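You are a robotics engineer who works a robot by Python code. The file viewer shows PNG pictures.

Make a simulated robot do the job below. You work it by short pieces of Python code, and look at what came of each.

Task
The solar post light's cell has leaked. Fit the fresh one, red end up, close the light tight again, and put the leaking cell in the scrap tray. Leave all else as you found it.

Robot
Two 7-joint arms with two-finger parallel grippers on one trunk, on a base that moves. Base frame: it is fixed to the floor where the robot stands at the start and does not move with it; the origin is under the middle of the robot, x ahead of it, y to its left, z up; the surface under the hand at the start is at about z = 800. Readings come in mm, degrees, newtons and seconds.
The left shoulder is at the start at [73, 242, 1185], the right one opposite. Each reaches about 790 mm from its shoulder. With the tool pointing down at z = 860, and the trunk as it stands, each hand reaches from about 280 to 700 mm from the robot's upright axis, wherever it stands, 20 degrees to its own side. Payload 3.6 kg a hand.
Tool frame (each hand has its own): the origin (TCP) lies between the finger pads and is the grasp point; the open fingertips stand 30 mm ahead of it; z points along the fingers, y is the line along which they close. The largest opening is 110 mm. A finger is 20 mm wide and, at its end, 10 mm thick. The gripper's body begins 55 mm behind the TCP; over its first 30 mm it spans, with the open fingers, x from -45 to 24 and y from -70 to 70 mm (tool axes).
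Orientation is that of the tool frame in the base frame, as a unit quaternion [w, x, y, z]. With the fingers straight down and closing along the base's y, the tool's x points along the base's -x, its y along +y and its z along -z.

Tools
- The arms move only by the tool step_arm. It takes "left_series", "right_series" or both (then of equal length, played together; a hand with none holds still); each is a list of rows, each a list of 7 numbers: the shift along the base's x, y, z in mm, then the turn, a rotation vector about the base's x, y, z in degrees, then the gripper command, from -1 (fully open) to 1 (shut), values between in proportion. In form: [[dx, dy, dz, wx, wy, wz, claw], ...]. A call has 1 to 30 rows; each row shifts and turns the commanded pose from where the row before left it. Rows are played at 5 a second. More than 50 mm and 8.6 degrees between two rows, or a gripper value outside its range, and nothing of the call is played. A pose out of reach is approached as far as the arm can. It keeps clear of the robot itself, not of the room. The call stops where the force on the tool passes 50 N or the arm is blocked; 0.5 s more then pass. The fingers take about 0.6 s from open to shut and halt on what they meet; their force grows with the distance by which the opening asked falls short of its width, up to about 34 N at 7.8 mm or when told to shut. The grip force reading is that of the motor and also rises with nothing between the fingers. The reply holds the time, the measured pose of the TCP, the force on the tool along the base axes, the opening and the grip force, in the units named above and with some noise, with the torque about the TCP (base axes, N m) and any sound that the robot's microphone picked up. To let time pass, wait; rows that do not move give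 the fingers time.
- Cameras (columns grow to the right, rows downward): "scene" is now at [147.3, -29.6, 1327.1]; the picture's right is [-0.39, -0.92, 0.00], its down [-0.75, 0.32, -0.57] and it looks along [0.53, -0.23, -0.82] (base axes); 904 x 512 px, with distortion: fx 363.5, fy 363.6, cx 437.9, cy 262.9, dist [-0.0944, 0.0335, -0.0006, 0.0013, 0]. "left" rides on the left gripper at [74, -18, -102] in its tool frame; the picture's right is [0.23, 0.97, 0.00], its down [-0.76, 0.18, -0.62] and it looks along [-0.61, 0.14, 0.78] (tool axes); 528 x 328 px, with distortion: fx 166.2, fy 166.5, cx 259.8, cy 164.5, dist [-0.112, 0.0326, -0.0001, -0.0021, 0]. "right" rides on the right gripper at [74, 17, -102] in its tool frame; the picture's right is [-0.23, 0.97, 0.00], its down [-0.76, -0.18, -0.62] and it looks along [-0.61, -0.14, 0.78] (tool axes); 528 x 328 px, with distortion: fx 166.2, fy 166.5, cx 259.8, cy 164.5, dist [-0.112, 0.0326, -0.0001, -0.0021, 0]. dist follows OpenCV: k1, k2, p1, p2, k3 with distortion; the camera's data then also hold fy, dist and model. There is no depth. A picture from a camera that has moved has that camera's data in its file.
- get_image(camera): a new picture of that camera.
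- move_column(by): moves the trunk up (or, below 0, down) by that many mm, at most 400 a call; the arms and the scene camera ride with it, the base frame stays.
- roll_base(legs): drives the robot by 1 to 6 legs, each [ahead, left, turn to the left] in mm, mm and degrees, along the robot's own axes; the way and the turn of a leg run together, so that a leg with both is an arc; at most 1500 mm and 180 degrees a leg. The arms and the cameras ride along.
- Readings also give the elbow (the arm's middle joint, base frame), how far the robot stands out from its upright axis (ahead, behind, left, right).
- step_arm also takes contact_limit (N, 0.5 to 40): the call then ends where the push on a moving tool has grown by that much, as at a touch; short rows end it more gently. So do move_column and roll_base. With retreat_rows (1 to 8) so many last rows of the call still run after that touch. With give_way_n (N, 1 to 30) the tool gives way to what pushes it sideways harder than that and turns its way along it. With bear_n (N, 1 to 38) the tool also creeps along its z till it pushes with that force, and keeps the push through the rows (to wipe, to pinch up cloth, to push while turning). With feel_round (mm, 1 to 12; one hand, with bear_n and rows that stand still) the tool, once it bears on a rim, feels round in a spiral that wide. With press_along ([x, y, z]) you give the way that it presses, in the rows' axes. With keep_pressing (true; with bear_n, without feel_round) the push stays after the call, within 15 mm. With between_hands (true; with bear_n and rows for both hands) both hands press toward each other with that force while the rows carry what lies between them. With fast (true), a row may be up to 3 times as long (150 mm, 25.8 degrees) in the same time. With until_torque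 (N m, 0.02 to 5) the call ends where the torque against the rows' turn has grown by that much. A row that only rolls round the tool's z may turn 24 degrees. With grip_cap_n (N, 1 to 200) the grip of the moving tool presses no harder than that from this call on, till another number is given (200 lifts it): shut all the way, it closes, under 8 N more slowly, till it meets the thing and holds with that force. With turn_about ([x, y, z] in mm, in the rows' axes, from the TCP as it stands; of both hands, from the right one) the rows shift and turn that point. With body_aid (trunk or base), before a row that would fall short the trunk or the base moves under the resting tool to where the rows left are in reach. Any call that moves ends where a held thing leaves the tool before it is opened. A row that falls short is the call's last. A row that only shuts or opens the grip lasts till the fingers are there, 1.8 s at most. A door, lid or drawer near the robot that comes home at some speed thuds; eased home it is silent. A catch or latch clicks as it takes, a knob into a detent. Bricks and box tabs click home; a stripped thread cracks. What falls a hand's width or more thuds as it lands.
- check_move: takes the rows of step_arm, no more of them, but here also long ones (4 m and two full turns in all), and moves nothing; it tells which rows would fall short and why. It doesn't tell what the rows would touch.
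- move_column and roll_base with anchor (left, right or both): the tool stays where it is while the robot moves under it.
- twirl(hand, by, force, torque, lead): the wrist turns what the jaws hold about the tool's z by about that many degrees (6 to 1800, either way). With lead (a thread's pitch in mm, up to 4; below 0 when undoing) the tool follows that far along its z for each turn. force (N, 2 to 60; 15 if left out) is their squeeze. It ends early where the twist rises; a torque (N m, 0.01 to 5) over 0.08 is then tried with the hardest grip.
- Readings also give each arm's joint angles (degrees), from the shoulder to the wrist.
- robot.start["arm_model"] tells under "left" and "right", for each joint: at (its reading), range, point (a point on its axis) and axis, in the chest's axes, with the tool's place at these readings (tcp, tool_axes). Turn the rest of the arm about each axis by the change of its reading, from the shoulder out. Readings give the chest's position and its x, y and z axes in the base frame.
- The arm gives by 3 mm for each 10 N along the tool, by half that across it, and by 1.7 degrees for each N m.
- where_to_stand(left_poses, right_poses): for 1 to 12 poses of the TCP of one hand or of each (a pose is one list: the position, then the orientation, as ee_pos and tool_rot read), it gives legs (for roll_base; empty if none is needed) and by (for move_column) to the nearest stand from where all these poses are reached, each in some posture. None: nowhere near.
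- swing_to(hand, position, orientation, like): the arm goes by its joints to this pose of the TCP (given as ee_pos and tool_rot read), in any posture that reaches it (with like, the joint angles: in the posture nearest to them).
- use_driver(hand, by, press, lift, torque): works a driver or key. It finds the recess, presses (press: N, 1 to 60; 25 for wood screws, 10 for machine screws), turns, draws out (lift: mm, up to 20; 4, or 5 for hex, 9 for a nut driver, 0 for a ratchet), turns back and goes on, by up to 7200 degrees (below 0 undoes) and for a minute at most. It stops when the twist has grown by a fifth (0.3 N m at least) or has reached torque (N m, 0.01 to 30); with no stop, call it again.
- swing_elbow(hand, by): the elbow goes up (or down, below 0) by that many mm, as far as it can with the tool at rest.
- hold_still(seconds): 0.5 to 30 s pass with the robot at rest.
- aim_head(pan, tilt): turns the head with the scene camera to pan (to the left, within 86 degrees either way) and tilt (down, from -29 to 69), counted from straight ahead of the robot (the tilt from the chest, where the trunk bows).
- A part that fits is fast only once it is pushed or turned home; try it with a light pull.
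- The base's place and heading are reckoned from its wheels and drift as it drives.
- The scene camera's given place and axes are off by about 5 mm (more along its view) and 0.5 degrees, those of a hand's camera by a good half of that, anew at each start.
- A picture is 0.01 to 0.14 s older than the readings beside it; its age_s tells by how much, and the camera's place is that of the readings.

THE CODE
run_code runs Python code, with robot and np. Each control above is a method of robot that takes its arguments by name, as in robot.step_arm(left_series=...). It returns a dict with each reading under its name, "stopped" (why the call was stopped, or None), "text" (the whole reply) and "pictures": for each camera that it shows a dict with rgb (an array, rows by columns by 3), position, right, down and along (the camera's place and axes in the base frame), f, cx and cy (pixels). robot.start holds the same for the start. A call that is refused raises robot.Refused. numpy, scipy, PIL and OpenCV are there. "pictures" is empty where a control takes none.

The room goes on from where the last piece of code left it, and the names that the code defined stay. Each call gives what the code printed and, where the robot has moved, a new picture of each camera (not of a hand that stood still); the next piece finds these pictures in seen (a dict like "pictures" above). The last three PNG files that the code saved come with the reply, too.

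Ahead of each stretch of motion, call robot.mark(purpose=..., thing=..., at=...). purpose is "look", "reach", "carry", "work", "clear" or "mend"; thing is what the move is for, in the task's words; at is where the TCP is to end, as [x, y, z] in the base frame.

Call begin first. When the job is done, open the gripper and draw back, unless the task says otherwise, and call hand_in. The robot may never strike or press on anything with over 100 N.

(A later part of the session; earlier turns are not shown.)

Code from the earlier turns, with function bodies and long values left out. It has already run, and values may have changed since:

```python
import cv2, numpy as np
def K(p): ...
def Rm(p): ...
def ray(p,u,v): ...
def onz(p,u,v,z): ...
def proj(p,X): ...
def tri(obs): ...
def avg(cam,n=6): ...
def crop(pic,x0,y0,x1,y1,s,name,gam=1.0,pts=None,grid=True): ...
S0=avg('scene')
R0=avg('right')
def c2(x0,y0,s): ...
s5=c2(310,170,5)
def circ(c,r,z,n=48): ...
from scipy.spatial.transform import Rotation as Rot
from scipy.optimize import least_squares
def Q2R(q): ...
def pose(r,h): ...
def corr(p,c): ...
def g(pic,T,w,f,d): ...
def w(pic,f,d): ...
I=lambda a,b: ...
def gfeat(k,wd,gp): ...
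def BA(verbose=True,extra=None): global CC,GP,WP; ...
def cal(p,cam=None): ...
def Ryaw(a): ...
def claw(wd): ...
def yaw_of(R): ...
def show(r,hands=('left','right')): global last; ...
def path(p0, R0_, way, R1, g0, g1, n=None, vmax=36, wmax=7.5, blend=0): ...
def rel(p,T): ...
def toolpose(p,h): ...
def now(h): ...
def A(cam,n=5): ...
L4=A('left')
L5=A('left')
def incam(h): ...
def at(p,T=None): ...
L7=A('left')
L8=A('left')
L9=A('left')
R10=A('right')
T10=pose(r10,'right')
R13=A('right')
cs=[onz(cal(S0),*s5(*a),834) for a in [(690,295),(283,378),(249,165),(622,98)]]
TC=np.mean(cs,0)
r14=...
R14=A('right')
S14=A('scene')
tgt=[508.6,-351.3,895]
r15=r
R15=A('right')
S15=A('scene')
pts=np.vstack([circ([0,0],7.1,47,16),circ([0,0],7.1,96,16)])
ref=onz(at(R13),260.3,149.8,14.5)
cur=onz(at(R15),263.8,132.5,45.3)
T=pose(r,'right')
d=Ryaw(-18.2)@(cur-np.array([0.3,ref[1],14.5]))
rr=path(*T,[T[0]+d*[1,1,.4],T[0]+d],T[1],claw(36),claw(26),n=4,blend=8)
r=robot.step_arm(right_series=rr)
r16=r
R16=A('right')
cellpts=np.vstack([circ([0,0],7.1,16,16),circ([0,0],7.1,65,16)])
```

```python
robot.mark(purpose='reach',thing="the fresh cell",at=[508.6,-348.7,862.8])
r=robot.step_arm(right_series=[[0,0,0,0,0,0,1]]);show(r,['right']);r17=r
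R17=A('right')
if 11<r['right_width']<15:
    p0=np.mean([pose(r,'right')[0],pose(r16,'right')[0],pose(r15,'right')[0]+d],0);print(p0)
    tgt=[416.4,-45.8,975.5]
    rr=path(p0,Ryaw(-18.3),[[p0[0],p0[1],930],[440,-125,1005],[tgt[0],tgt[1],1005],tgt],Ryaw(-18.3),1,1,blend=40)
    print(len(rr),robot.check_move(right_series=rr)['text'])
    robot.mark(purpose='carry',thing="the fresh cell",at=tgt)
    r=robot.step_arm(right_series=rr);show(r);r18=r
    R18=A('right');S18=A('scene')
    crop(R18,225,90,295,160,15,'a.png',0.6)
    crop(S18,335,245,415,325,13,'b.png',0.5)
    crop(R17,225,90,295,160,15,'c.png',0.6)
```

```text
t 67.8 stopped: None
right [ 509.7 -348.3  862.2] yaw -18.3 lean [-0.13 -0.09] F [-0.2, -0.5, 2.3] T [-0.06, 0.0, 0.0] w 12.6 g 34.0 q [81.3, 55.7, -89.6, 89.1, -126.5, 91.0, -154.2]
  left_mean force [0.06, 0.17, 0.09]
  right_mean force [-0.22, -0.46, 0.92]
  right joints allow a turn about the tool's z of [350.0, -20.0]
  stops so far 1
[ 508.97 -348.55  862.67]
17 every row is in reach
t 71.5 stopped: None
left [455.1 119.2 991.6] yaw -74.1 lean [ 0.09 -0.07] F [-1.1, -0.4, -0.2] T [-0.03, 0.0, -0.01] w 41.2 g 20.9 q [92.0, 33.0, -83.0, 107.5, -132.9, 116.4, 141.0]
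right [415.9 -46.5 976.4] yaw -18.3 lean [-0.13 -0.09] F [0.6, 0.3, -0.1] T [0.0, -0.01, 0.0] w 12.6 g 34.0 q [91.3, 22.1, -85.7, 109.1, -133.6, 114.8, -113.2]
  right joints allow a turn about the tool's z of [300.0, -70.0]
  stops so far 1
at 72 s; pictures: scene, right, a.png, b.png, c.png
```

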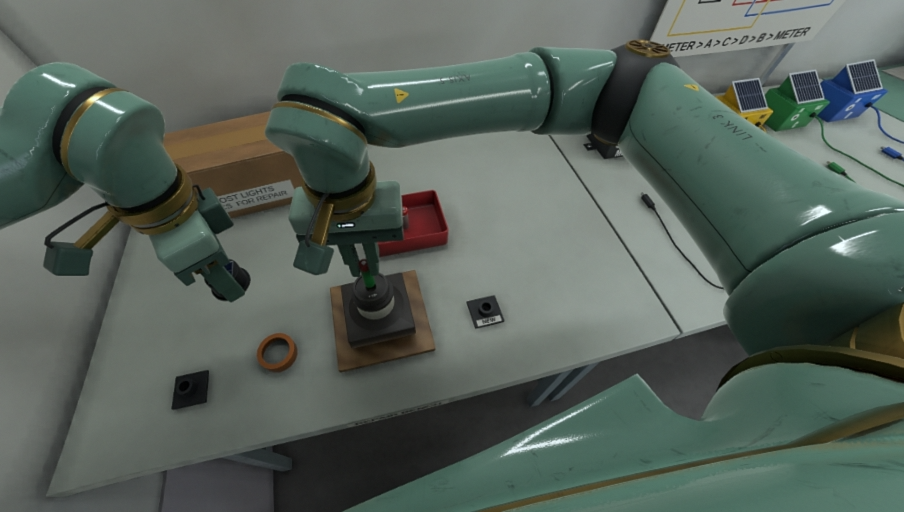

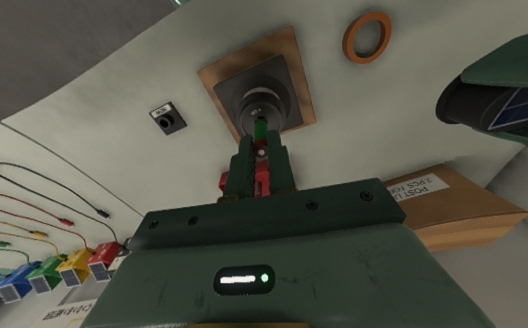

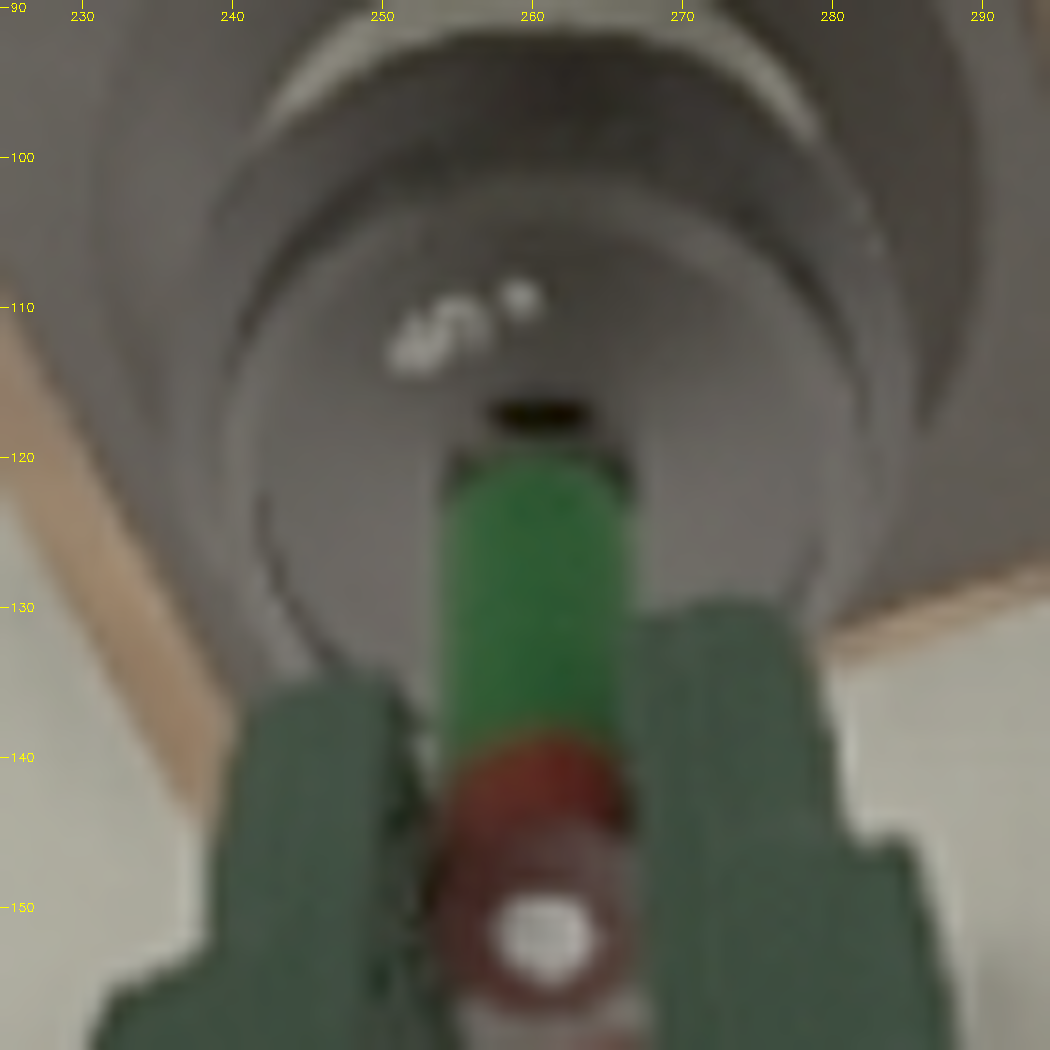

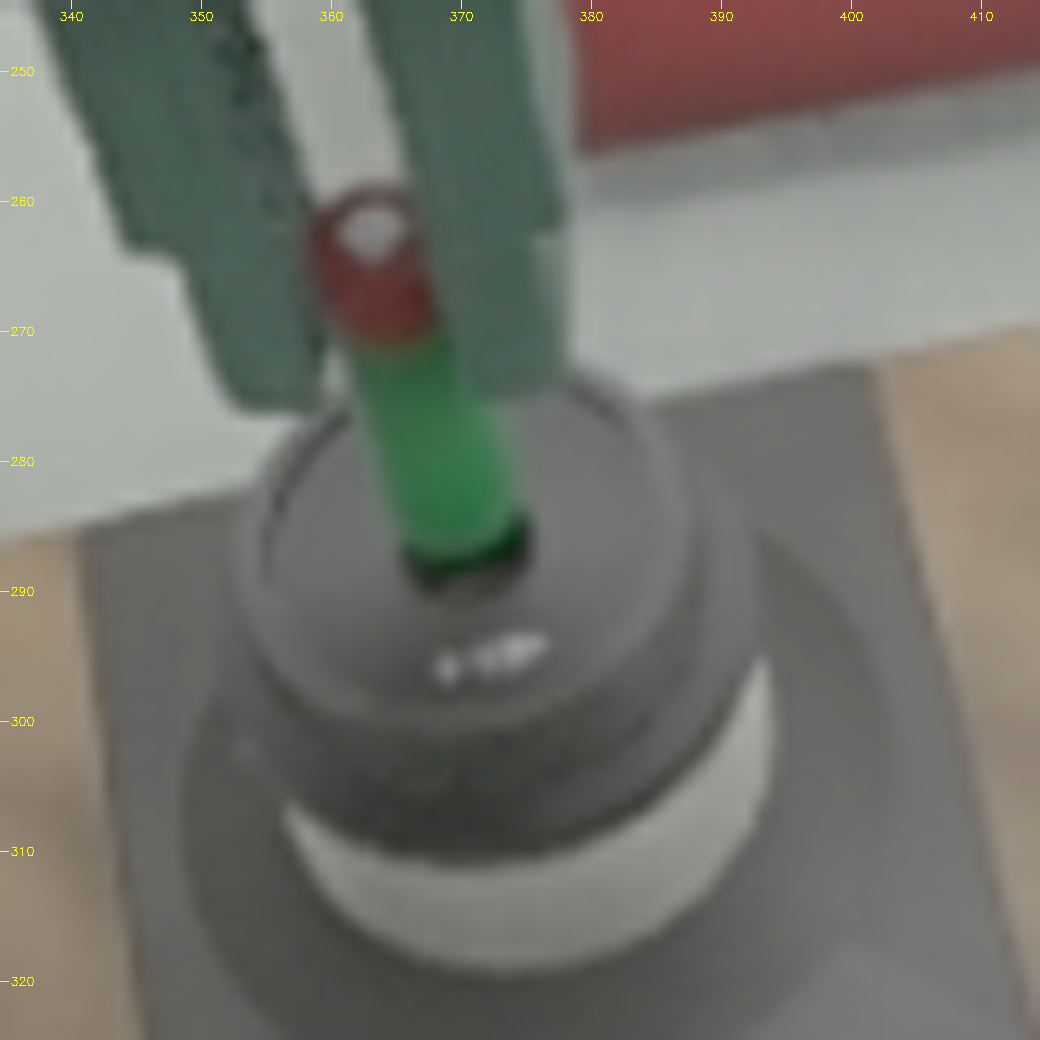

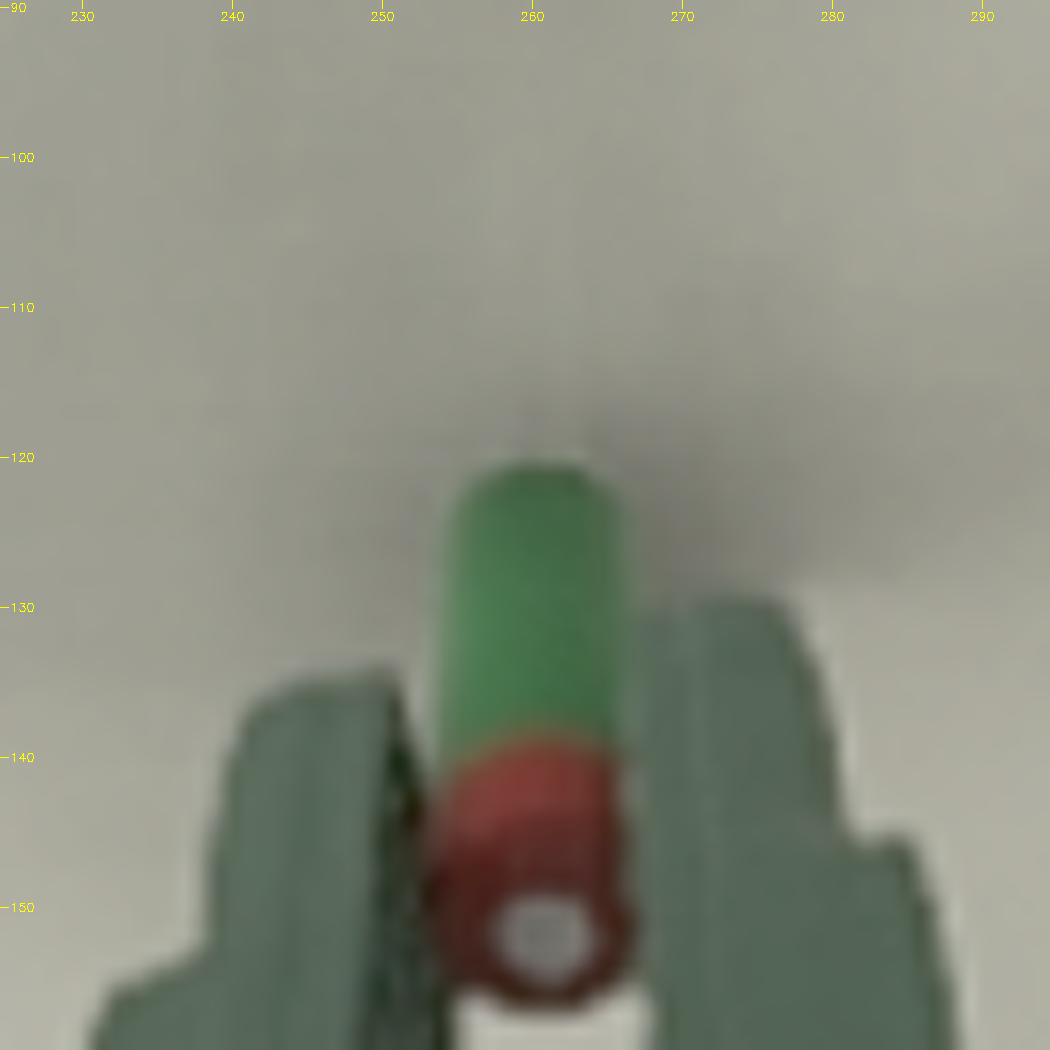

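```python
P=at(R18)
he=onz(P,260.5,115.9,73.5);ce=onz(P,260.5,120.2,63.7)
he0=onz(P,260.2,111.7,83.5);ce0=onz(P,260.2,118.3,65.0)
print(he,ce,he0,ce0, 'hole width',onz(P,253.8,118,83.5),onz(P,266.6,118,83.5))
dx=(he-ce-(he0-ce0))*[1,1,0];print('offset tool',dx)
if np.linalg.norm(dx)<2:
    d=Ryaw(-18.3)@dx*0.8
    robot.mark(purpose='carry',thing="the fresh cell into the well",at=[416.2,-46.2,937])
    rr=[[d[0],d[1],-3,0,0,0,1]]+[[0,0,-z,0,0,0,1] for z in (3,2,2,2,3,4,4,4,4,3,2,1.5,1.5,1,1)]
    r=robot.step_arm(right_series=rr,contact_limit=4);show(r,['right']);r19=r
    R19=A('right');S19=A('scene')
    crop(R19,215,90,305,170,12,'a.png',0.5)
    crop(S19,335,245,415,325,13,'b.png',0.5)
```

```text
[ 6.9   1.23 73.5 ] [ 6.14  1.04 63.7 ] [ 7.95  1.14 83.5 ] [ 7.78  1.09 65.  ] hole width [ 2.08 -8.04 83.5 ] [-1.35  6.78 83.5 ]
offset tool [ 0.59  0.15 -0.  ]
t 75.1 stopped: stopped in row 15 (right hand): the force on the tool changed by as much as was asked; the commanded pose now lies on the row's line, as far along as the tool got
right [417.4 -46.8 939.3] yaw -18.3 lean [-0.24 -0.08] F [-0.4, -0.1, 0.4] T [0.04, 0.05, 0.02] w 12.6 g 34.2 q [87.5, 22.0, -88.3, 108.1, -136.1, 110.7, -111.8]
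  right joints allow a turn about the tool's z of [300.0, -70.0]
  stops so far 1
  stopped in row 15 (right hand) the force on the tool changed by as much as was asked; the commanded pose now lies on the row's line, as far along as the tool got
at 75 s; pictures: scene, right, a.png, b.png
```

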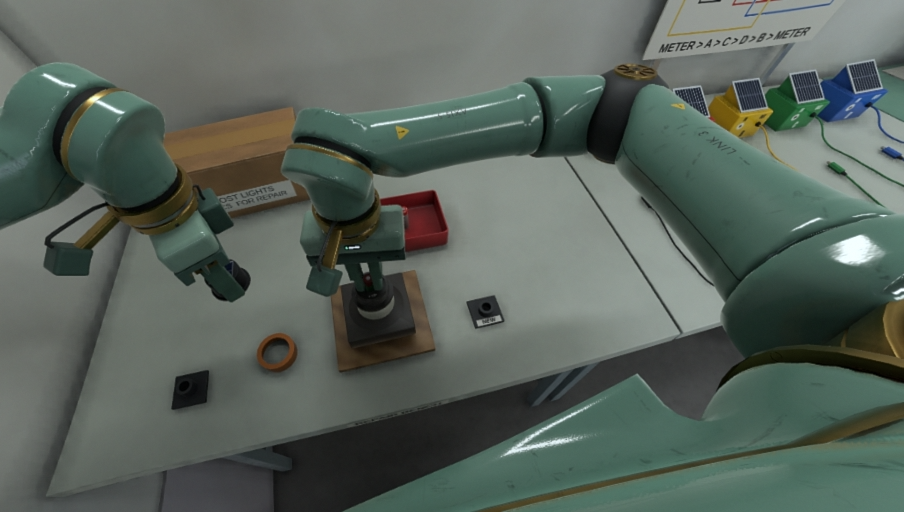

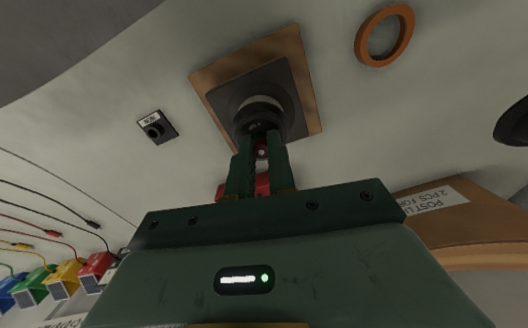

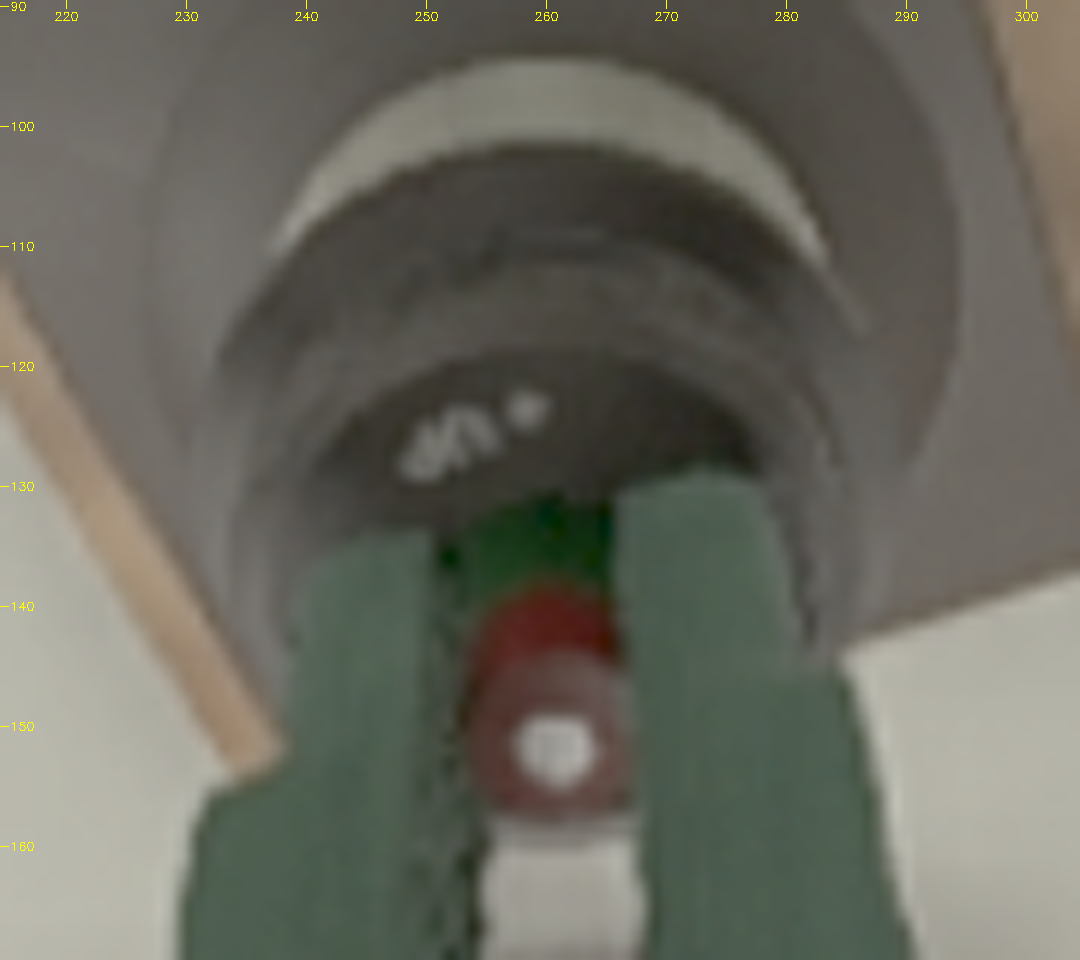

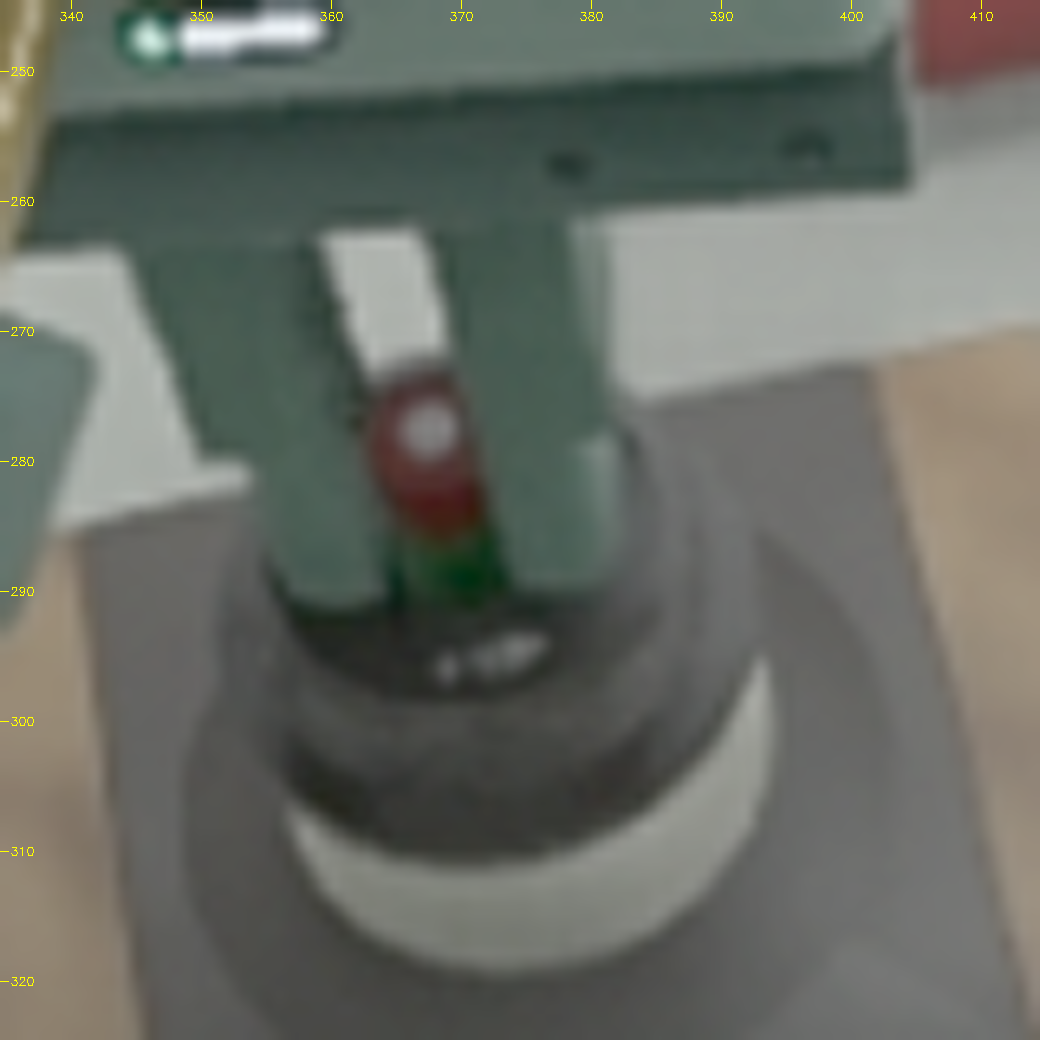

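```python
TRn=pose(r,'right');TLn=(np.array([455.2,119.2,991.5]),pose(r,'left')[1])
robot.mark(purpose='clear',thing="the fresh cell",at=[420,-260,1000])
r=robot.step_arm(right_series=[[0,0,0,0,0,0,claw(34)]])
rr=path(*TRn,[[417,-47,1000],[420,-260,1000]],TRn[1],claw(34),claw(60),n=12,blend=30)
lr=[[0,0,0,0,0,0,1]]*4+path(*TLn,[[417,-45.8,991.5],[417,-45.8,971]],Ryaw(-74),1,1,n=11,blend=10)
rr+=[[0,0,0,0,0,0,claw(60)]]*3
print(robot.check_move(left_series=lr,right_series=rr)['text'])
robot.mark(purpose='carry',thing="the post light's solar head",at=[417,-45.8,971])
r=robot.step_arm(left_series=lr,right_series=rr);show(r);r20=r
L20=A('left');S20=A('scene');R20=A('right')
crop(L20,200,70,320,180,9,'a.png',0.5)
crop(L8,200,70,320,180,9,'b.png',0.5)
u,v=proj(at(R20,pose(r,'right')),[417.5,-47,910])[0].astype(int);print(u,v)
crop(R20,u-60,max(v-50,0),u+70,v+60,9,'c.png',0.5)
```

```text
every row is in reach
t 79.2 stopped: None
left [416.9 -46.1 971.7] yaw -74.1 lean [ 0.09 -0.07] F [-0.5, 0.2, -0.1] T [0.01, 0.03, 0.03] w 41.2 g 20.4 q [89.5, 5.2, -84.6, 95.0, -137.7, 117.0, 155.6]
right [ 419.9 -258.4 1001.7] yaw -18.2 lean [-0.11  0.02] F [0.0, 0.5, 0.0] T [0.01, 0.03, -0.01] w 59.4 g 0.1 q [97.2, 59.7, -87.4, 120.9, -126.2, 112.0, -137.2]
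  left joints allow a turn about the tool's z of [340.0, -30.0]
  right joints allow a turn about the tool's z of [330.0, -40.0]
  stops so far 1
478 -14
at 79 s; pictures: scene, right, left, a.png, b.png, c.png
```

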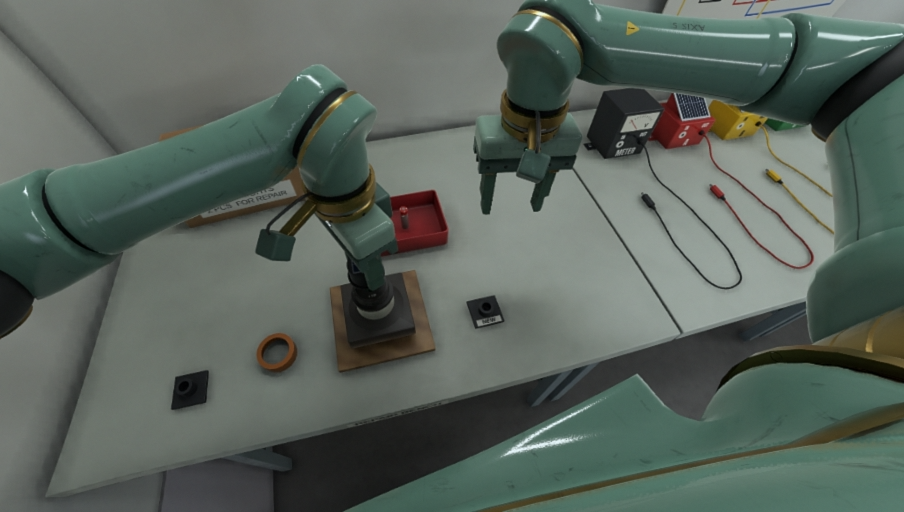

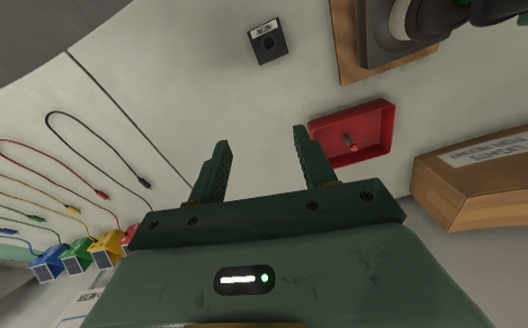

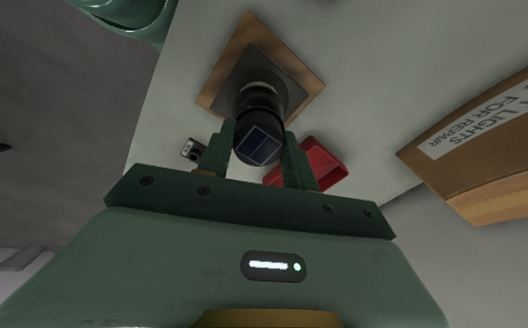

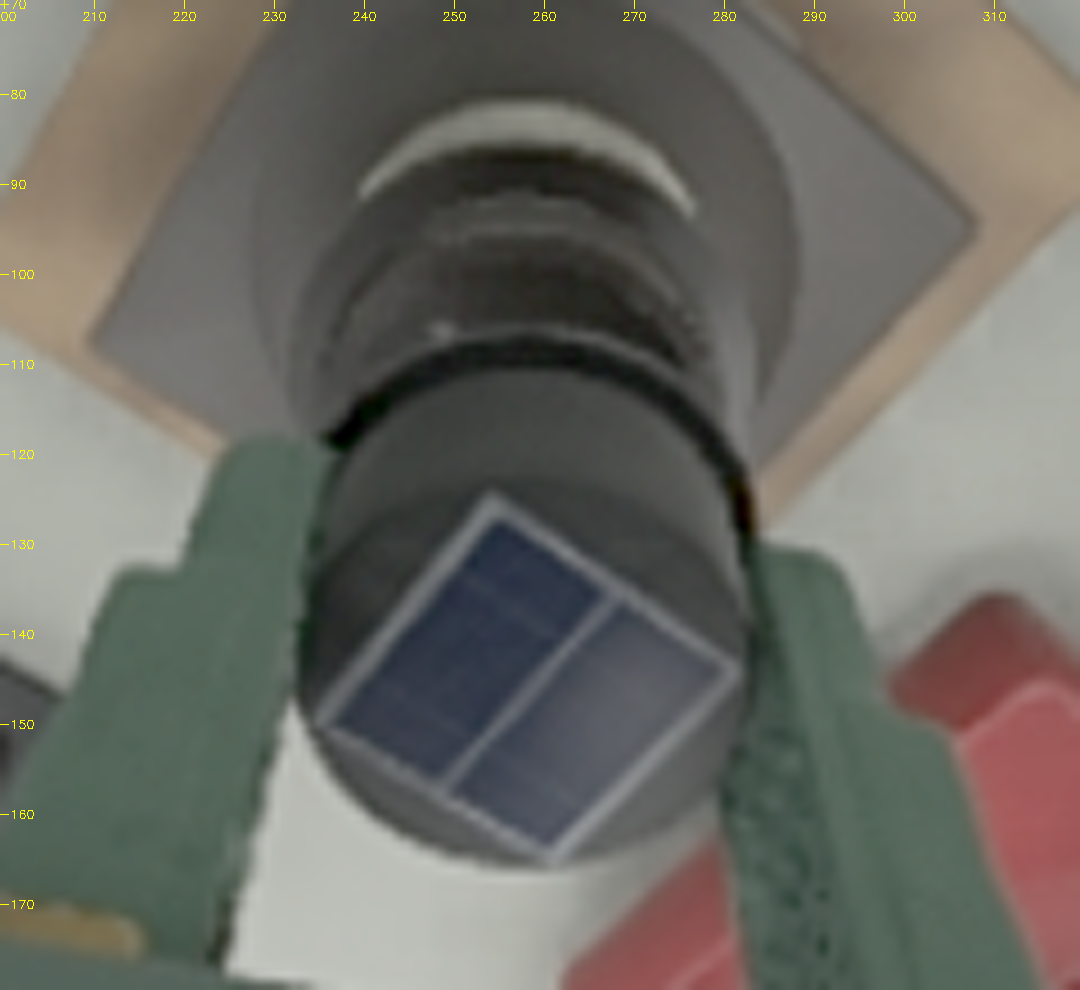

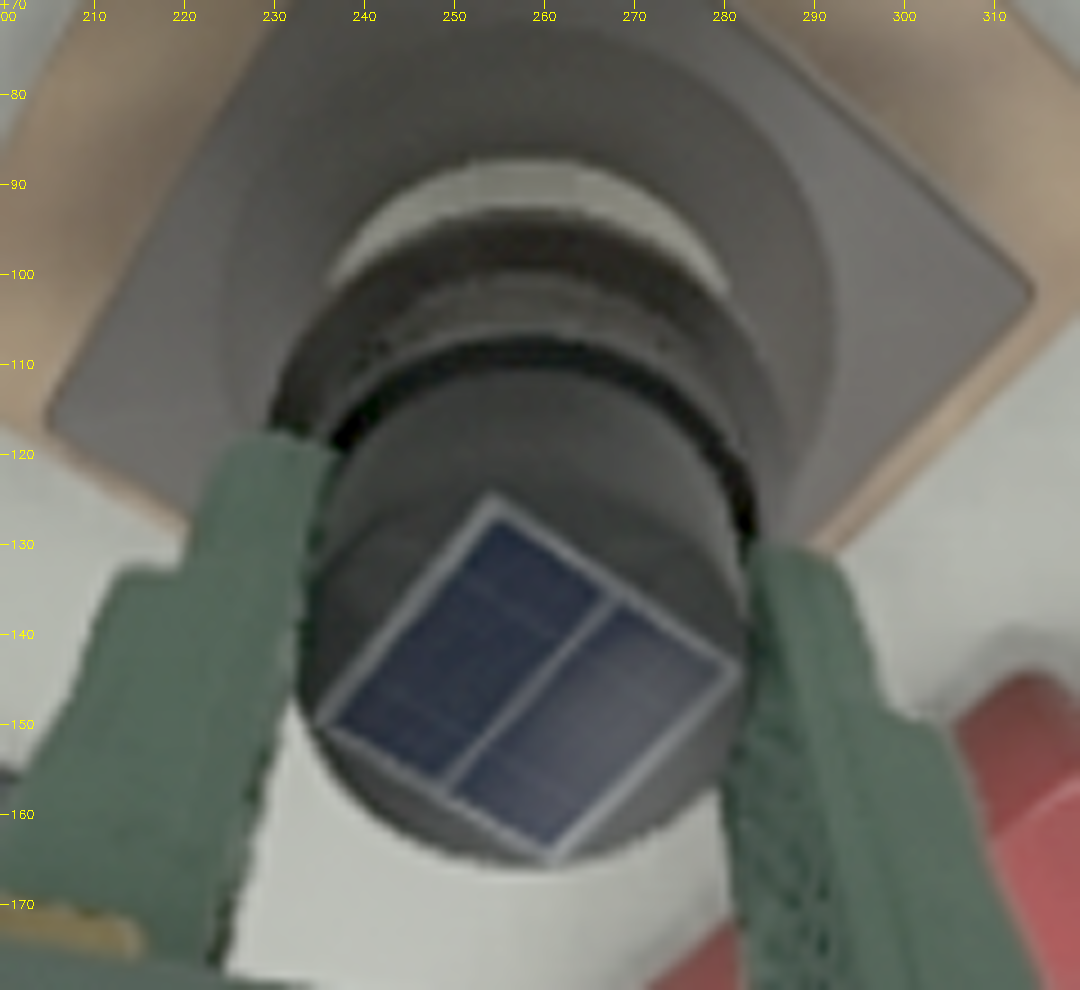

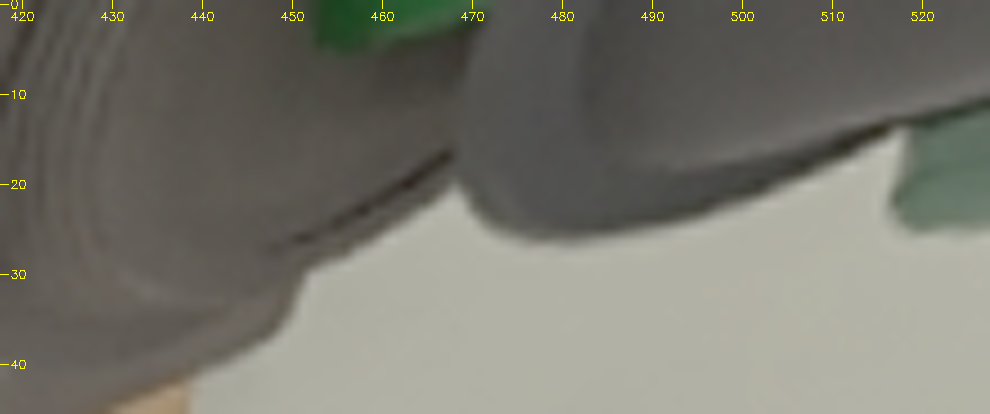

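```python
from scipy.ndimage import map_coordinates, gaussian_filter
def prof(pic,uv,n,s):
    im=np.log(pic['rgb'].astype(float)+10)
    P_=uv[:,None,:]+n[:,None,:]*s[None,:,None]
    return np.stack([map_coordinates(gaussian_filter(im[...,c],.5),[P_[...,1],P_[...,0]],order=3) for c in range(3)],-1)
def snap(pic,P,X,rng=2.0):
    uv=proj(P,X);t=np.gradient(uv,axis=0);t/=np.linalg.norm(t,axis=1)[:,None];n=np.c_[-t[:,1],t[:,0]]
    s=np.arange(-rng,rng+.01,.1);gq=np.linalg.norm(np.gradient(np.exp(prof(pic,uv,n,s)),axis=1),axis=2)
    return uv+n*s[gq.argmax(1)][:,None],n
P8=at(L8);Z8=941.0
def seg(a,b,z,n=14):
    A_,B_=onz(P8,*a,z),onz(P8,*b,z);return np.linspace(A_,B_,n)
def arc(r_,z,c=(0.5,0),a0=-50,a1=25): return np.array([[c[0]+r_*np.cos(t),c[1]+r_*np.sin(t),z] for t in np.radians(np.linspace(a0,a1,25))])
f=c2(200,70,9)
curves=[arc(28,86),arc(29,56),seg(f(790,40),f(1010,262),97),seg(f(1010,325),f(840,515),97),seg(f(65,375),f(240,50),97),seg((193,98),(240,19),136),seg((257,15),(322,81),136),seg((324,101),(297,128),136)]
MODEL=[]
for X in curves:
    uv,n=snap(L8,P8,X,2.5);MODEL.append(np.array([onz(P8,u,v,X[0,2]) for u,v in uv]))
def relpose(pic,dz,name=None):
    P=at(pic);x=np.array([0,0,dz,0,0,0.])
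    tf=lambda X,x:Rot.from_rotvec(np.radians(x[3:])).apply(X-[0,0,30])+[0,0,30]+x[:3]
    for rng in (3,1.5,1.2):
        E=[snap(pic,P,tf(X,x),rng) for X in MODEL]
        res=lambda x:np.concatenate([np.sum((proj(P,tf(X,x))-uv)*n,1)/.3 for X,(uv,n) in zip(MODEL,E)]+[x[3:]/.2,[(x[2]-dz)/1.]])
        sol=least_squares(res,x,loss='soft_l1');x=sol.x
    if name: crop(pic,180,0,340,180,6,name,0.5,proj(P,tf(np.vstack(MODEL),x)))
    return x,np.median(np.abs(sol.fun))*.3
print('L8',relpose(L8,0,'a.png'));print('L20',relpose(L20,30.5,'b.png'));print('L9',relpose(L9,46));print('L7',relpose(L7,0));print('L4',relpose(L4,-1.5));print('L5',relpose(L5,48))
```

```text
L8 (array([ 0.01, -0.01, -0.06,  0.  , -0.  , -0.01]), np.float64(0.005536088847157107))
L20 (array([-0.66, -1.43, 30.95, -0.71,  0.71, -0.08]), np.float64(0.18716636021309296))
L9 (array([-0.82, -1.79, 46.2 ,  0.1 ,  0.31, -0.15]), np.float64(0.10931428378112575))
L7 (array([-0.67,  1.85, -0.82, -0.02,  0.05, -0.09]), np.float64(0.10037093035232954))
L4 (array([ 0.05, -0.06, -2.79, -0.35, -0.19, -0.13]), np.float64(0.10117484732475156))
L5 (array([-0.99, -1.02, 47.5 , -0.29,  0.15, -0.1 ]), np.float64(0.14643901141219487))
at 79 s; pictures: a.png, b.png
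```

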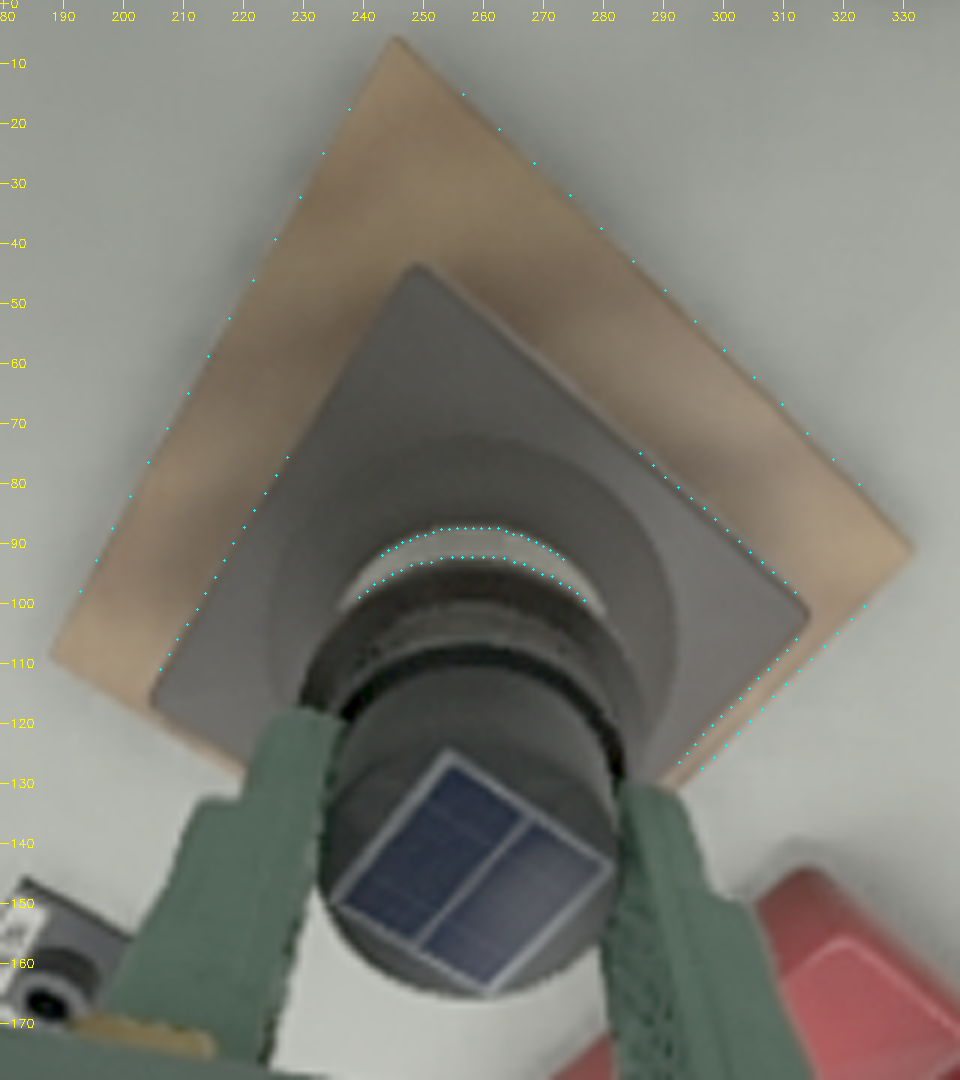

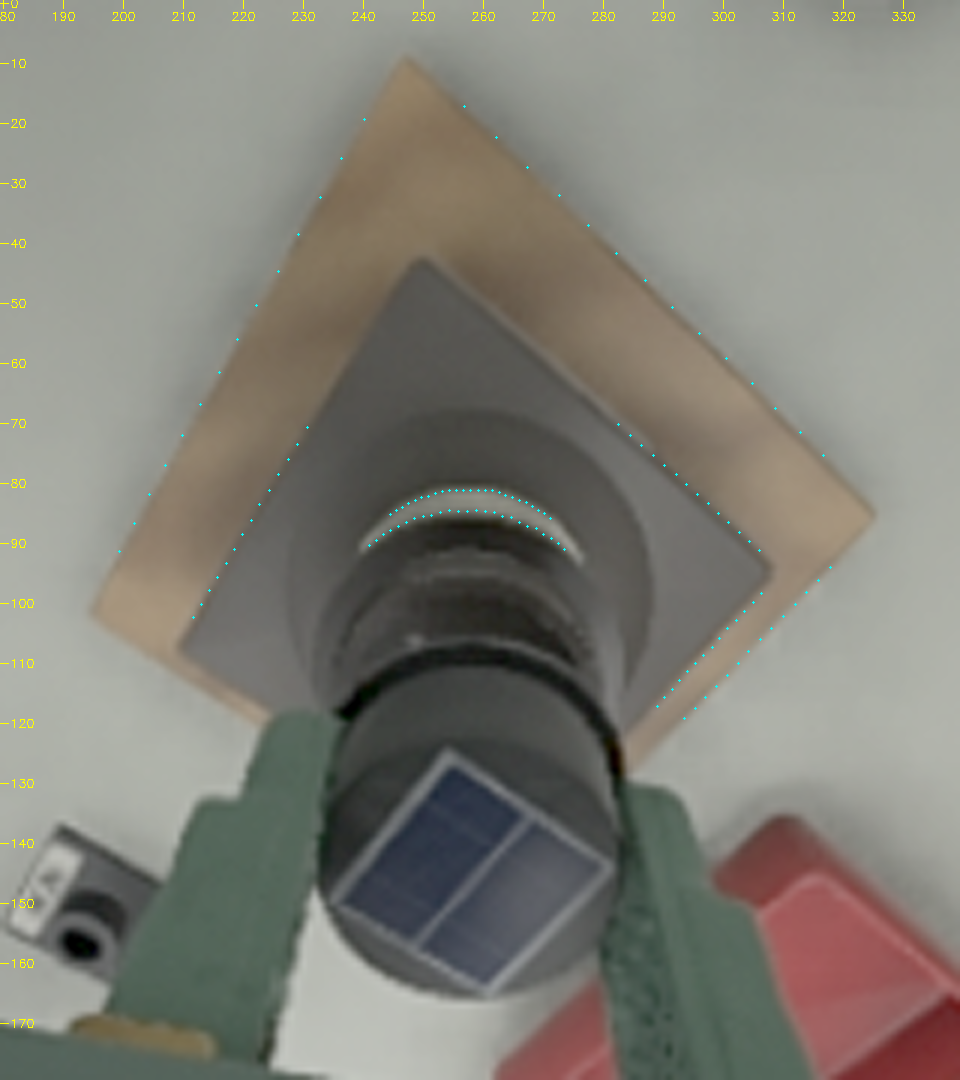

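```python
robot.mark(purpose='carry',thing="the post light's solar head",at=[416,-46.2,941])
r=robot.step_arm(left_series=[[-0.7,-0.3,-4,0,0,0,1]]+[[0,0,-z,0,0,0,1] for z in (4,4,4,4,3.5)],contact_limit=4);show(r,['left'])
L21=A('left');x,e=relpose(L21,r['left_ee_pos'][2]-941.2);print(x,e)
if r['stopped'] is None and np.hypot(*x[:2])<2.5:
    d=Ryaw(-74)@(x[:3]*[1,1,0])
    r=robot.step_arm(left_series=[[d[0],d[1],-1.5,0,0,0,1]]+[[0,0,-1.5,0,0,0,1]]*7,contact_limit=5);show(r,['left'])
    L22=A('left');print(relpose(L22,r['left_ee_pos'][2]-941.2))
    crop(L22,200,70,320,180,9,'a.png',0.5)
    R22=A('right');crop(R22,380,0,528,70,8,'b.png',0.5)
```

```text
t 80.8 stopped: None
left [417.3 -45.9 947.1] yaw -74.1 lean [ 0.09 -0.07] F [0.8, -0.7, -1.0] T [0.02, -0.01, -0.01] w 41.2 g 20.7 q [86.8, 5.4, -86.0, 94.7, -139.3, 114.8, 156.4]
  left joints allow a turn about the tool's z of [340.0, -30.0]
  stops so far 1
[-1.39 -1.02  6.32 -0.62  0.35 -0.15] 0.1885538259368761
t 82.3 stopped: stopped in row 5 (left hand): the force on the tool changed by as much as was asked; the commanded pose now lies on the row's line, as far along as the tool got
left [415.9 -48.6 944.4] yaw -74.1 lean [ 0.09 -0.07] F [-0.6, 0.4, -0.6] T [-0.02, -0.03, 0.01] w 41.2 g 20.6 q [86.5, 4.9, -86.1, 94.2, -139.5, 114.5, 156.5]
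  left joints allow a turn about the tool's z of [340.0, -30.0]
  stops so far 1
  stopped in row 5 (left hand) the force on the tool changed by as much as was asked; the commanded pose now lies on the row's line, as far along as the tool got
(array([ 0.98, -0.2 ,  3.6 , -0.63,  0.49, -0.08]), np.float64(0.10627537890462986))
at 82 s; pictures: scene, left, a.png, b.png
```

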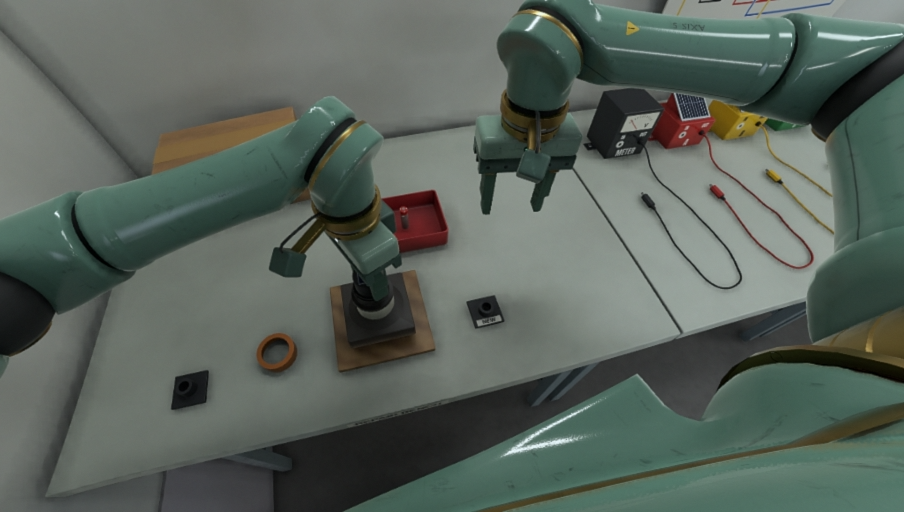

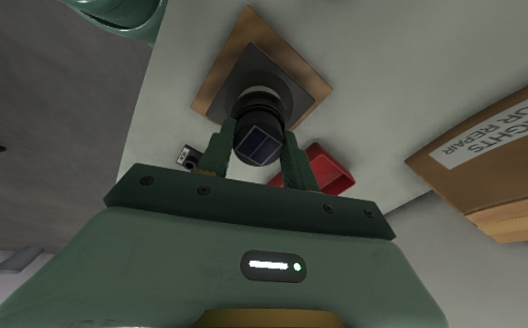

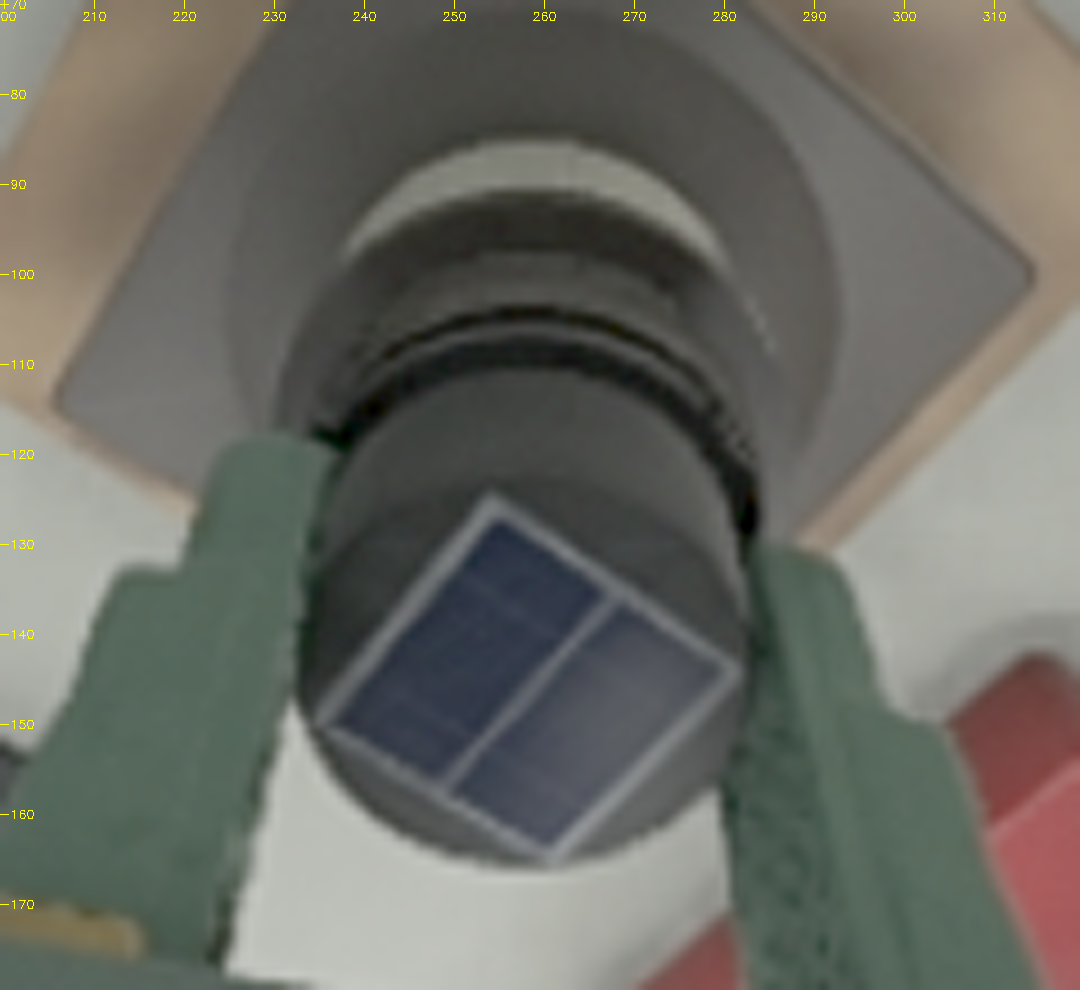

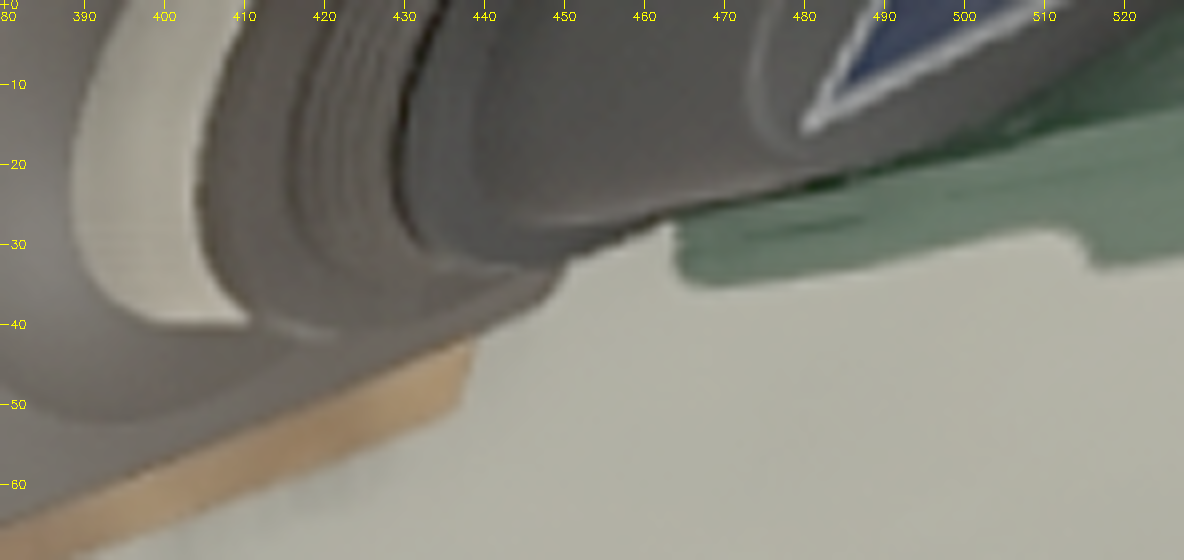

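```python
d=Ryaw(-74)@np.array([1.15,0.05,0]);print(d)
robot.mark(purpose='work',thing="seat the post light's solar head",at=[415.8,-46.8,941])
r=robot.step_arm(left_series=[[d[0],d[1],0,0,0,0,1]]+[[0,0,-1,0,0,0,1]]*6,contact_limit=5);show(r,['left'])
L23=A('left');print(relpose(L23,r['left_ee_pos'][2]-941.2,'c.png'))
crop(L23,200,70,320,180,9,'a.png',0.5)
R23=A('right');crop(R23,380,0,528,70,8,'b.png',0.5)
```

```text
[-0.27  1.12  0.  ]
t 84.4 stopped: stopped in row 7 (left hand): the force on the tool changed by as much as was asked; the commanded pose now lies on the row's line, as far along as the tool got
left [417.4 -47.1 941.1] yaw -74.1 lean [ 0.09 -0.07] F [-0.4, 0.6, 1.6] T [0.09, 0.02, 0.02] w 41.2 g 20.6 q [86.2, 5.1, -86.4, 94.1, -139.7, 114.2, 156.5]
  left joints allow a turn about the tool's z of [340.0, -30.0]
  stops so far 1
  stopped in row 7 (left hand) the force on the tool changed by as much as was asked; the commanded pose now lies on the row's line, as far along as the tool got
(array([ 0.27, -0.65,  0.41, -0.57,  0.42, -0.13]), np.float64(0.17337817442263567))
at 84 s; pictures: scene, c.png, a.png, b.png
```

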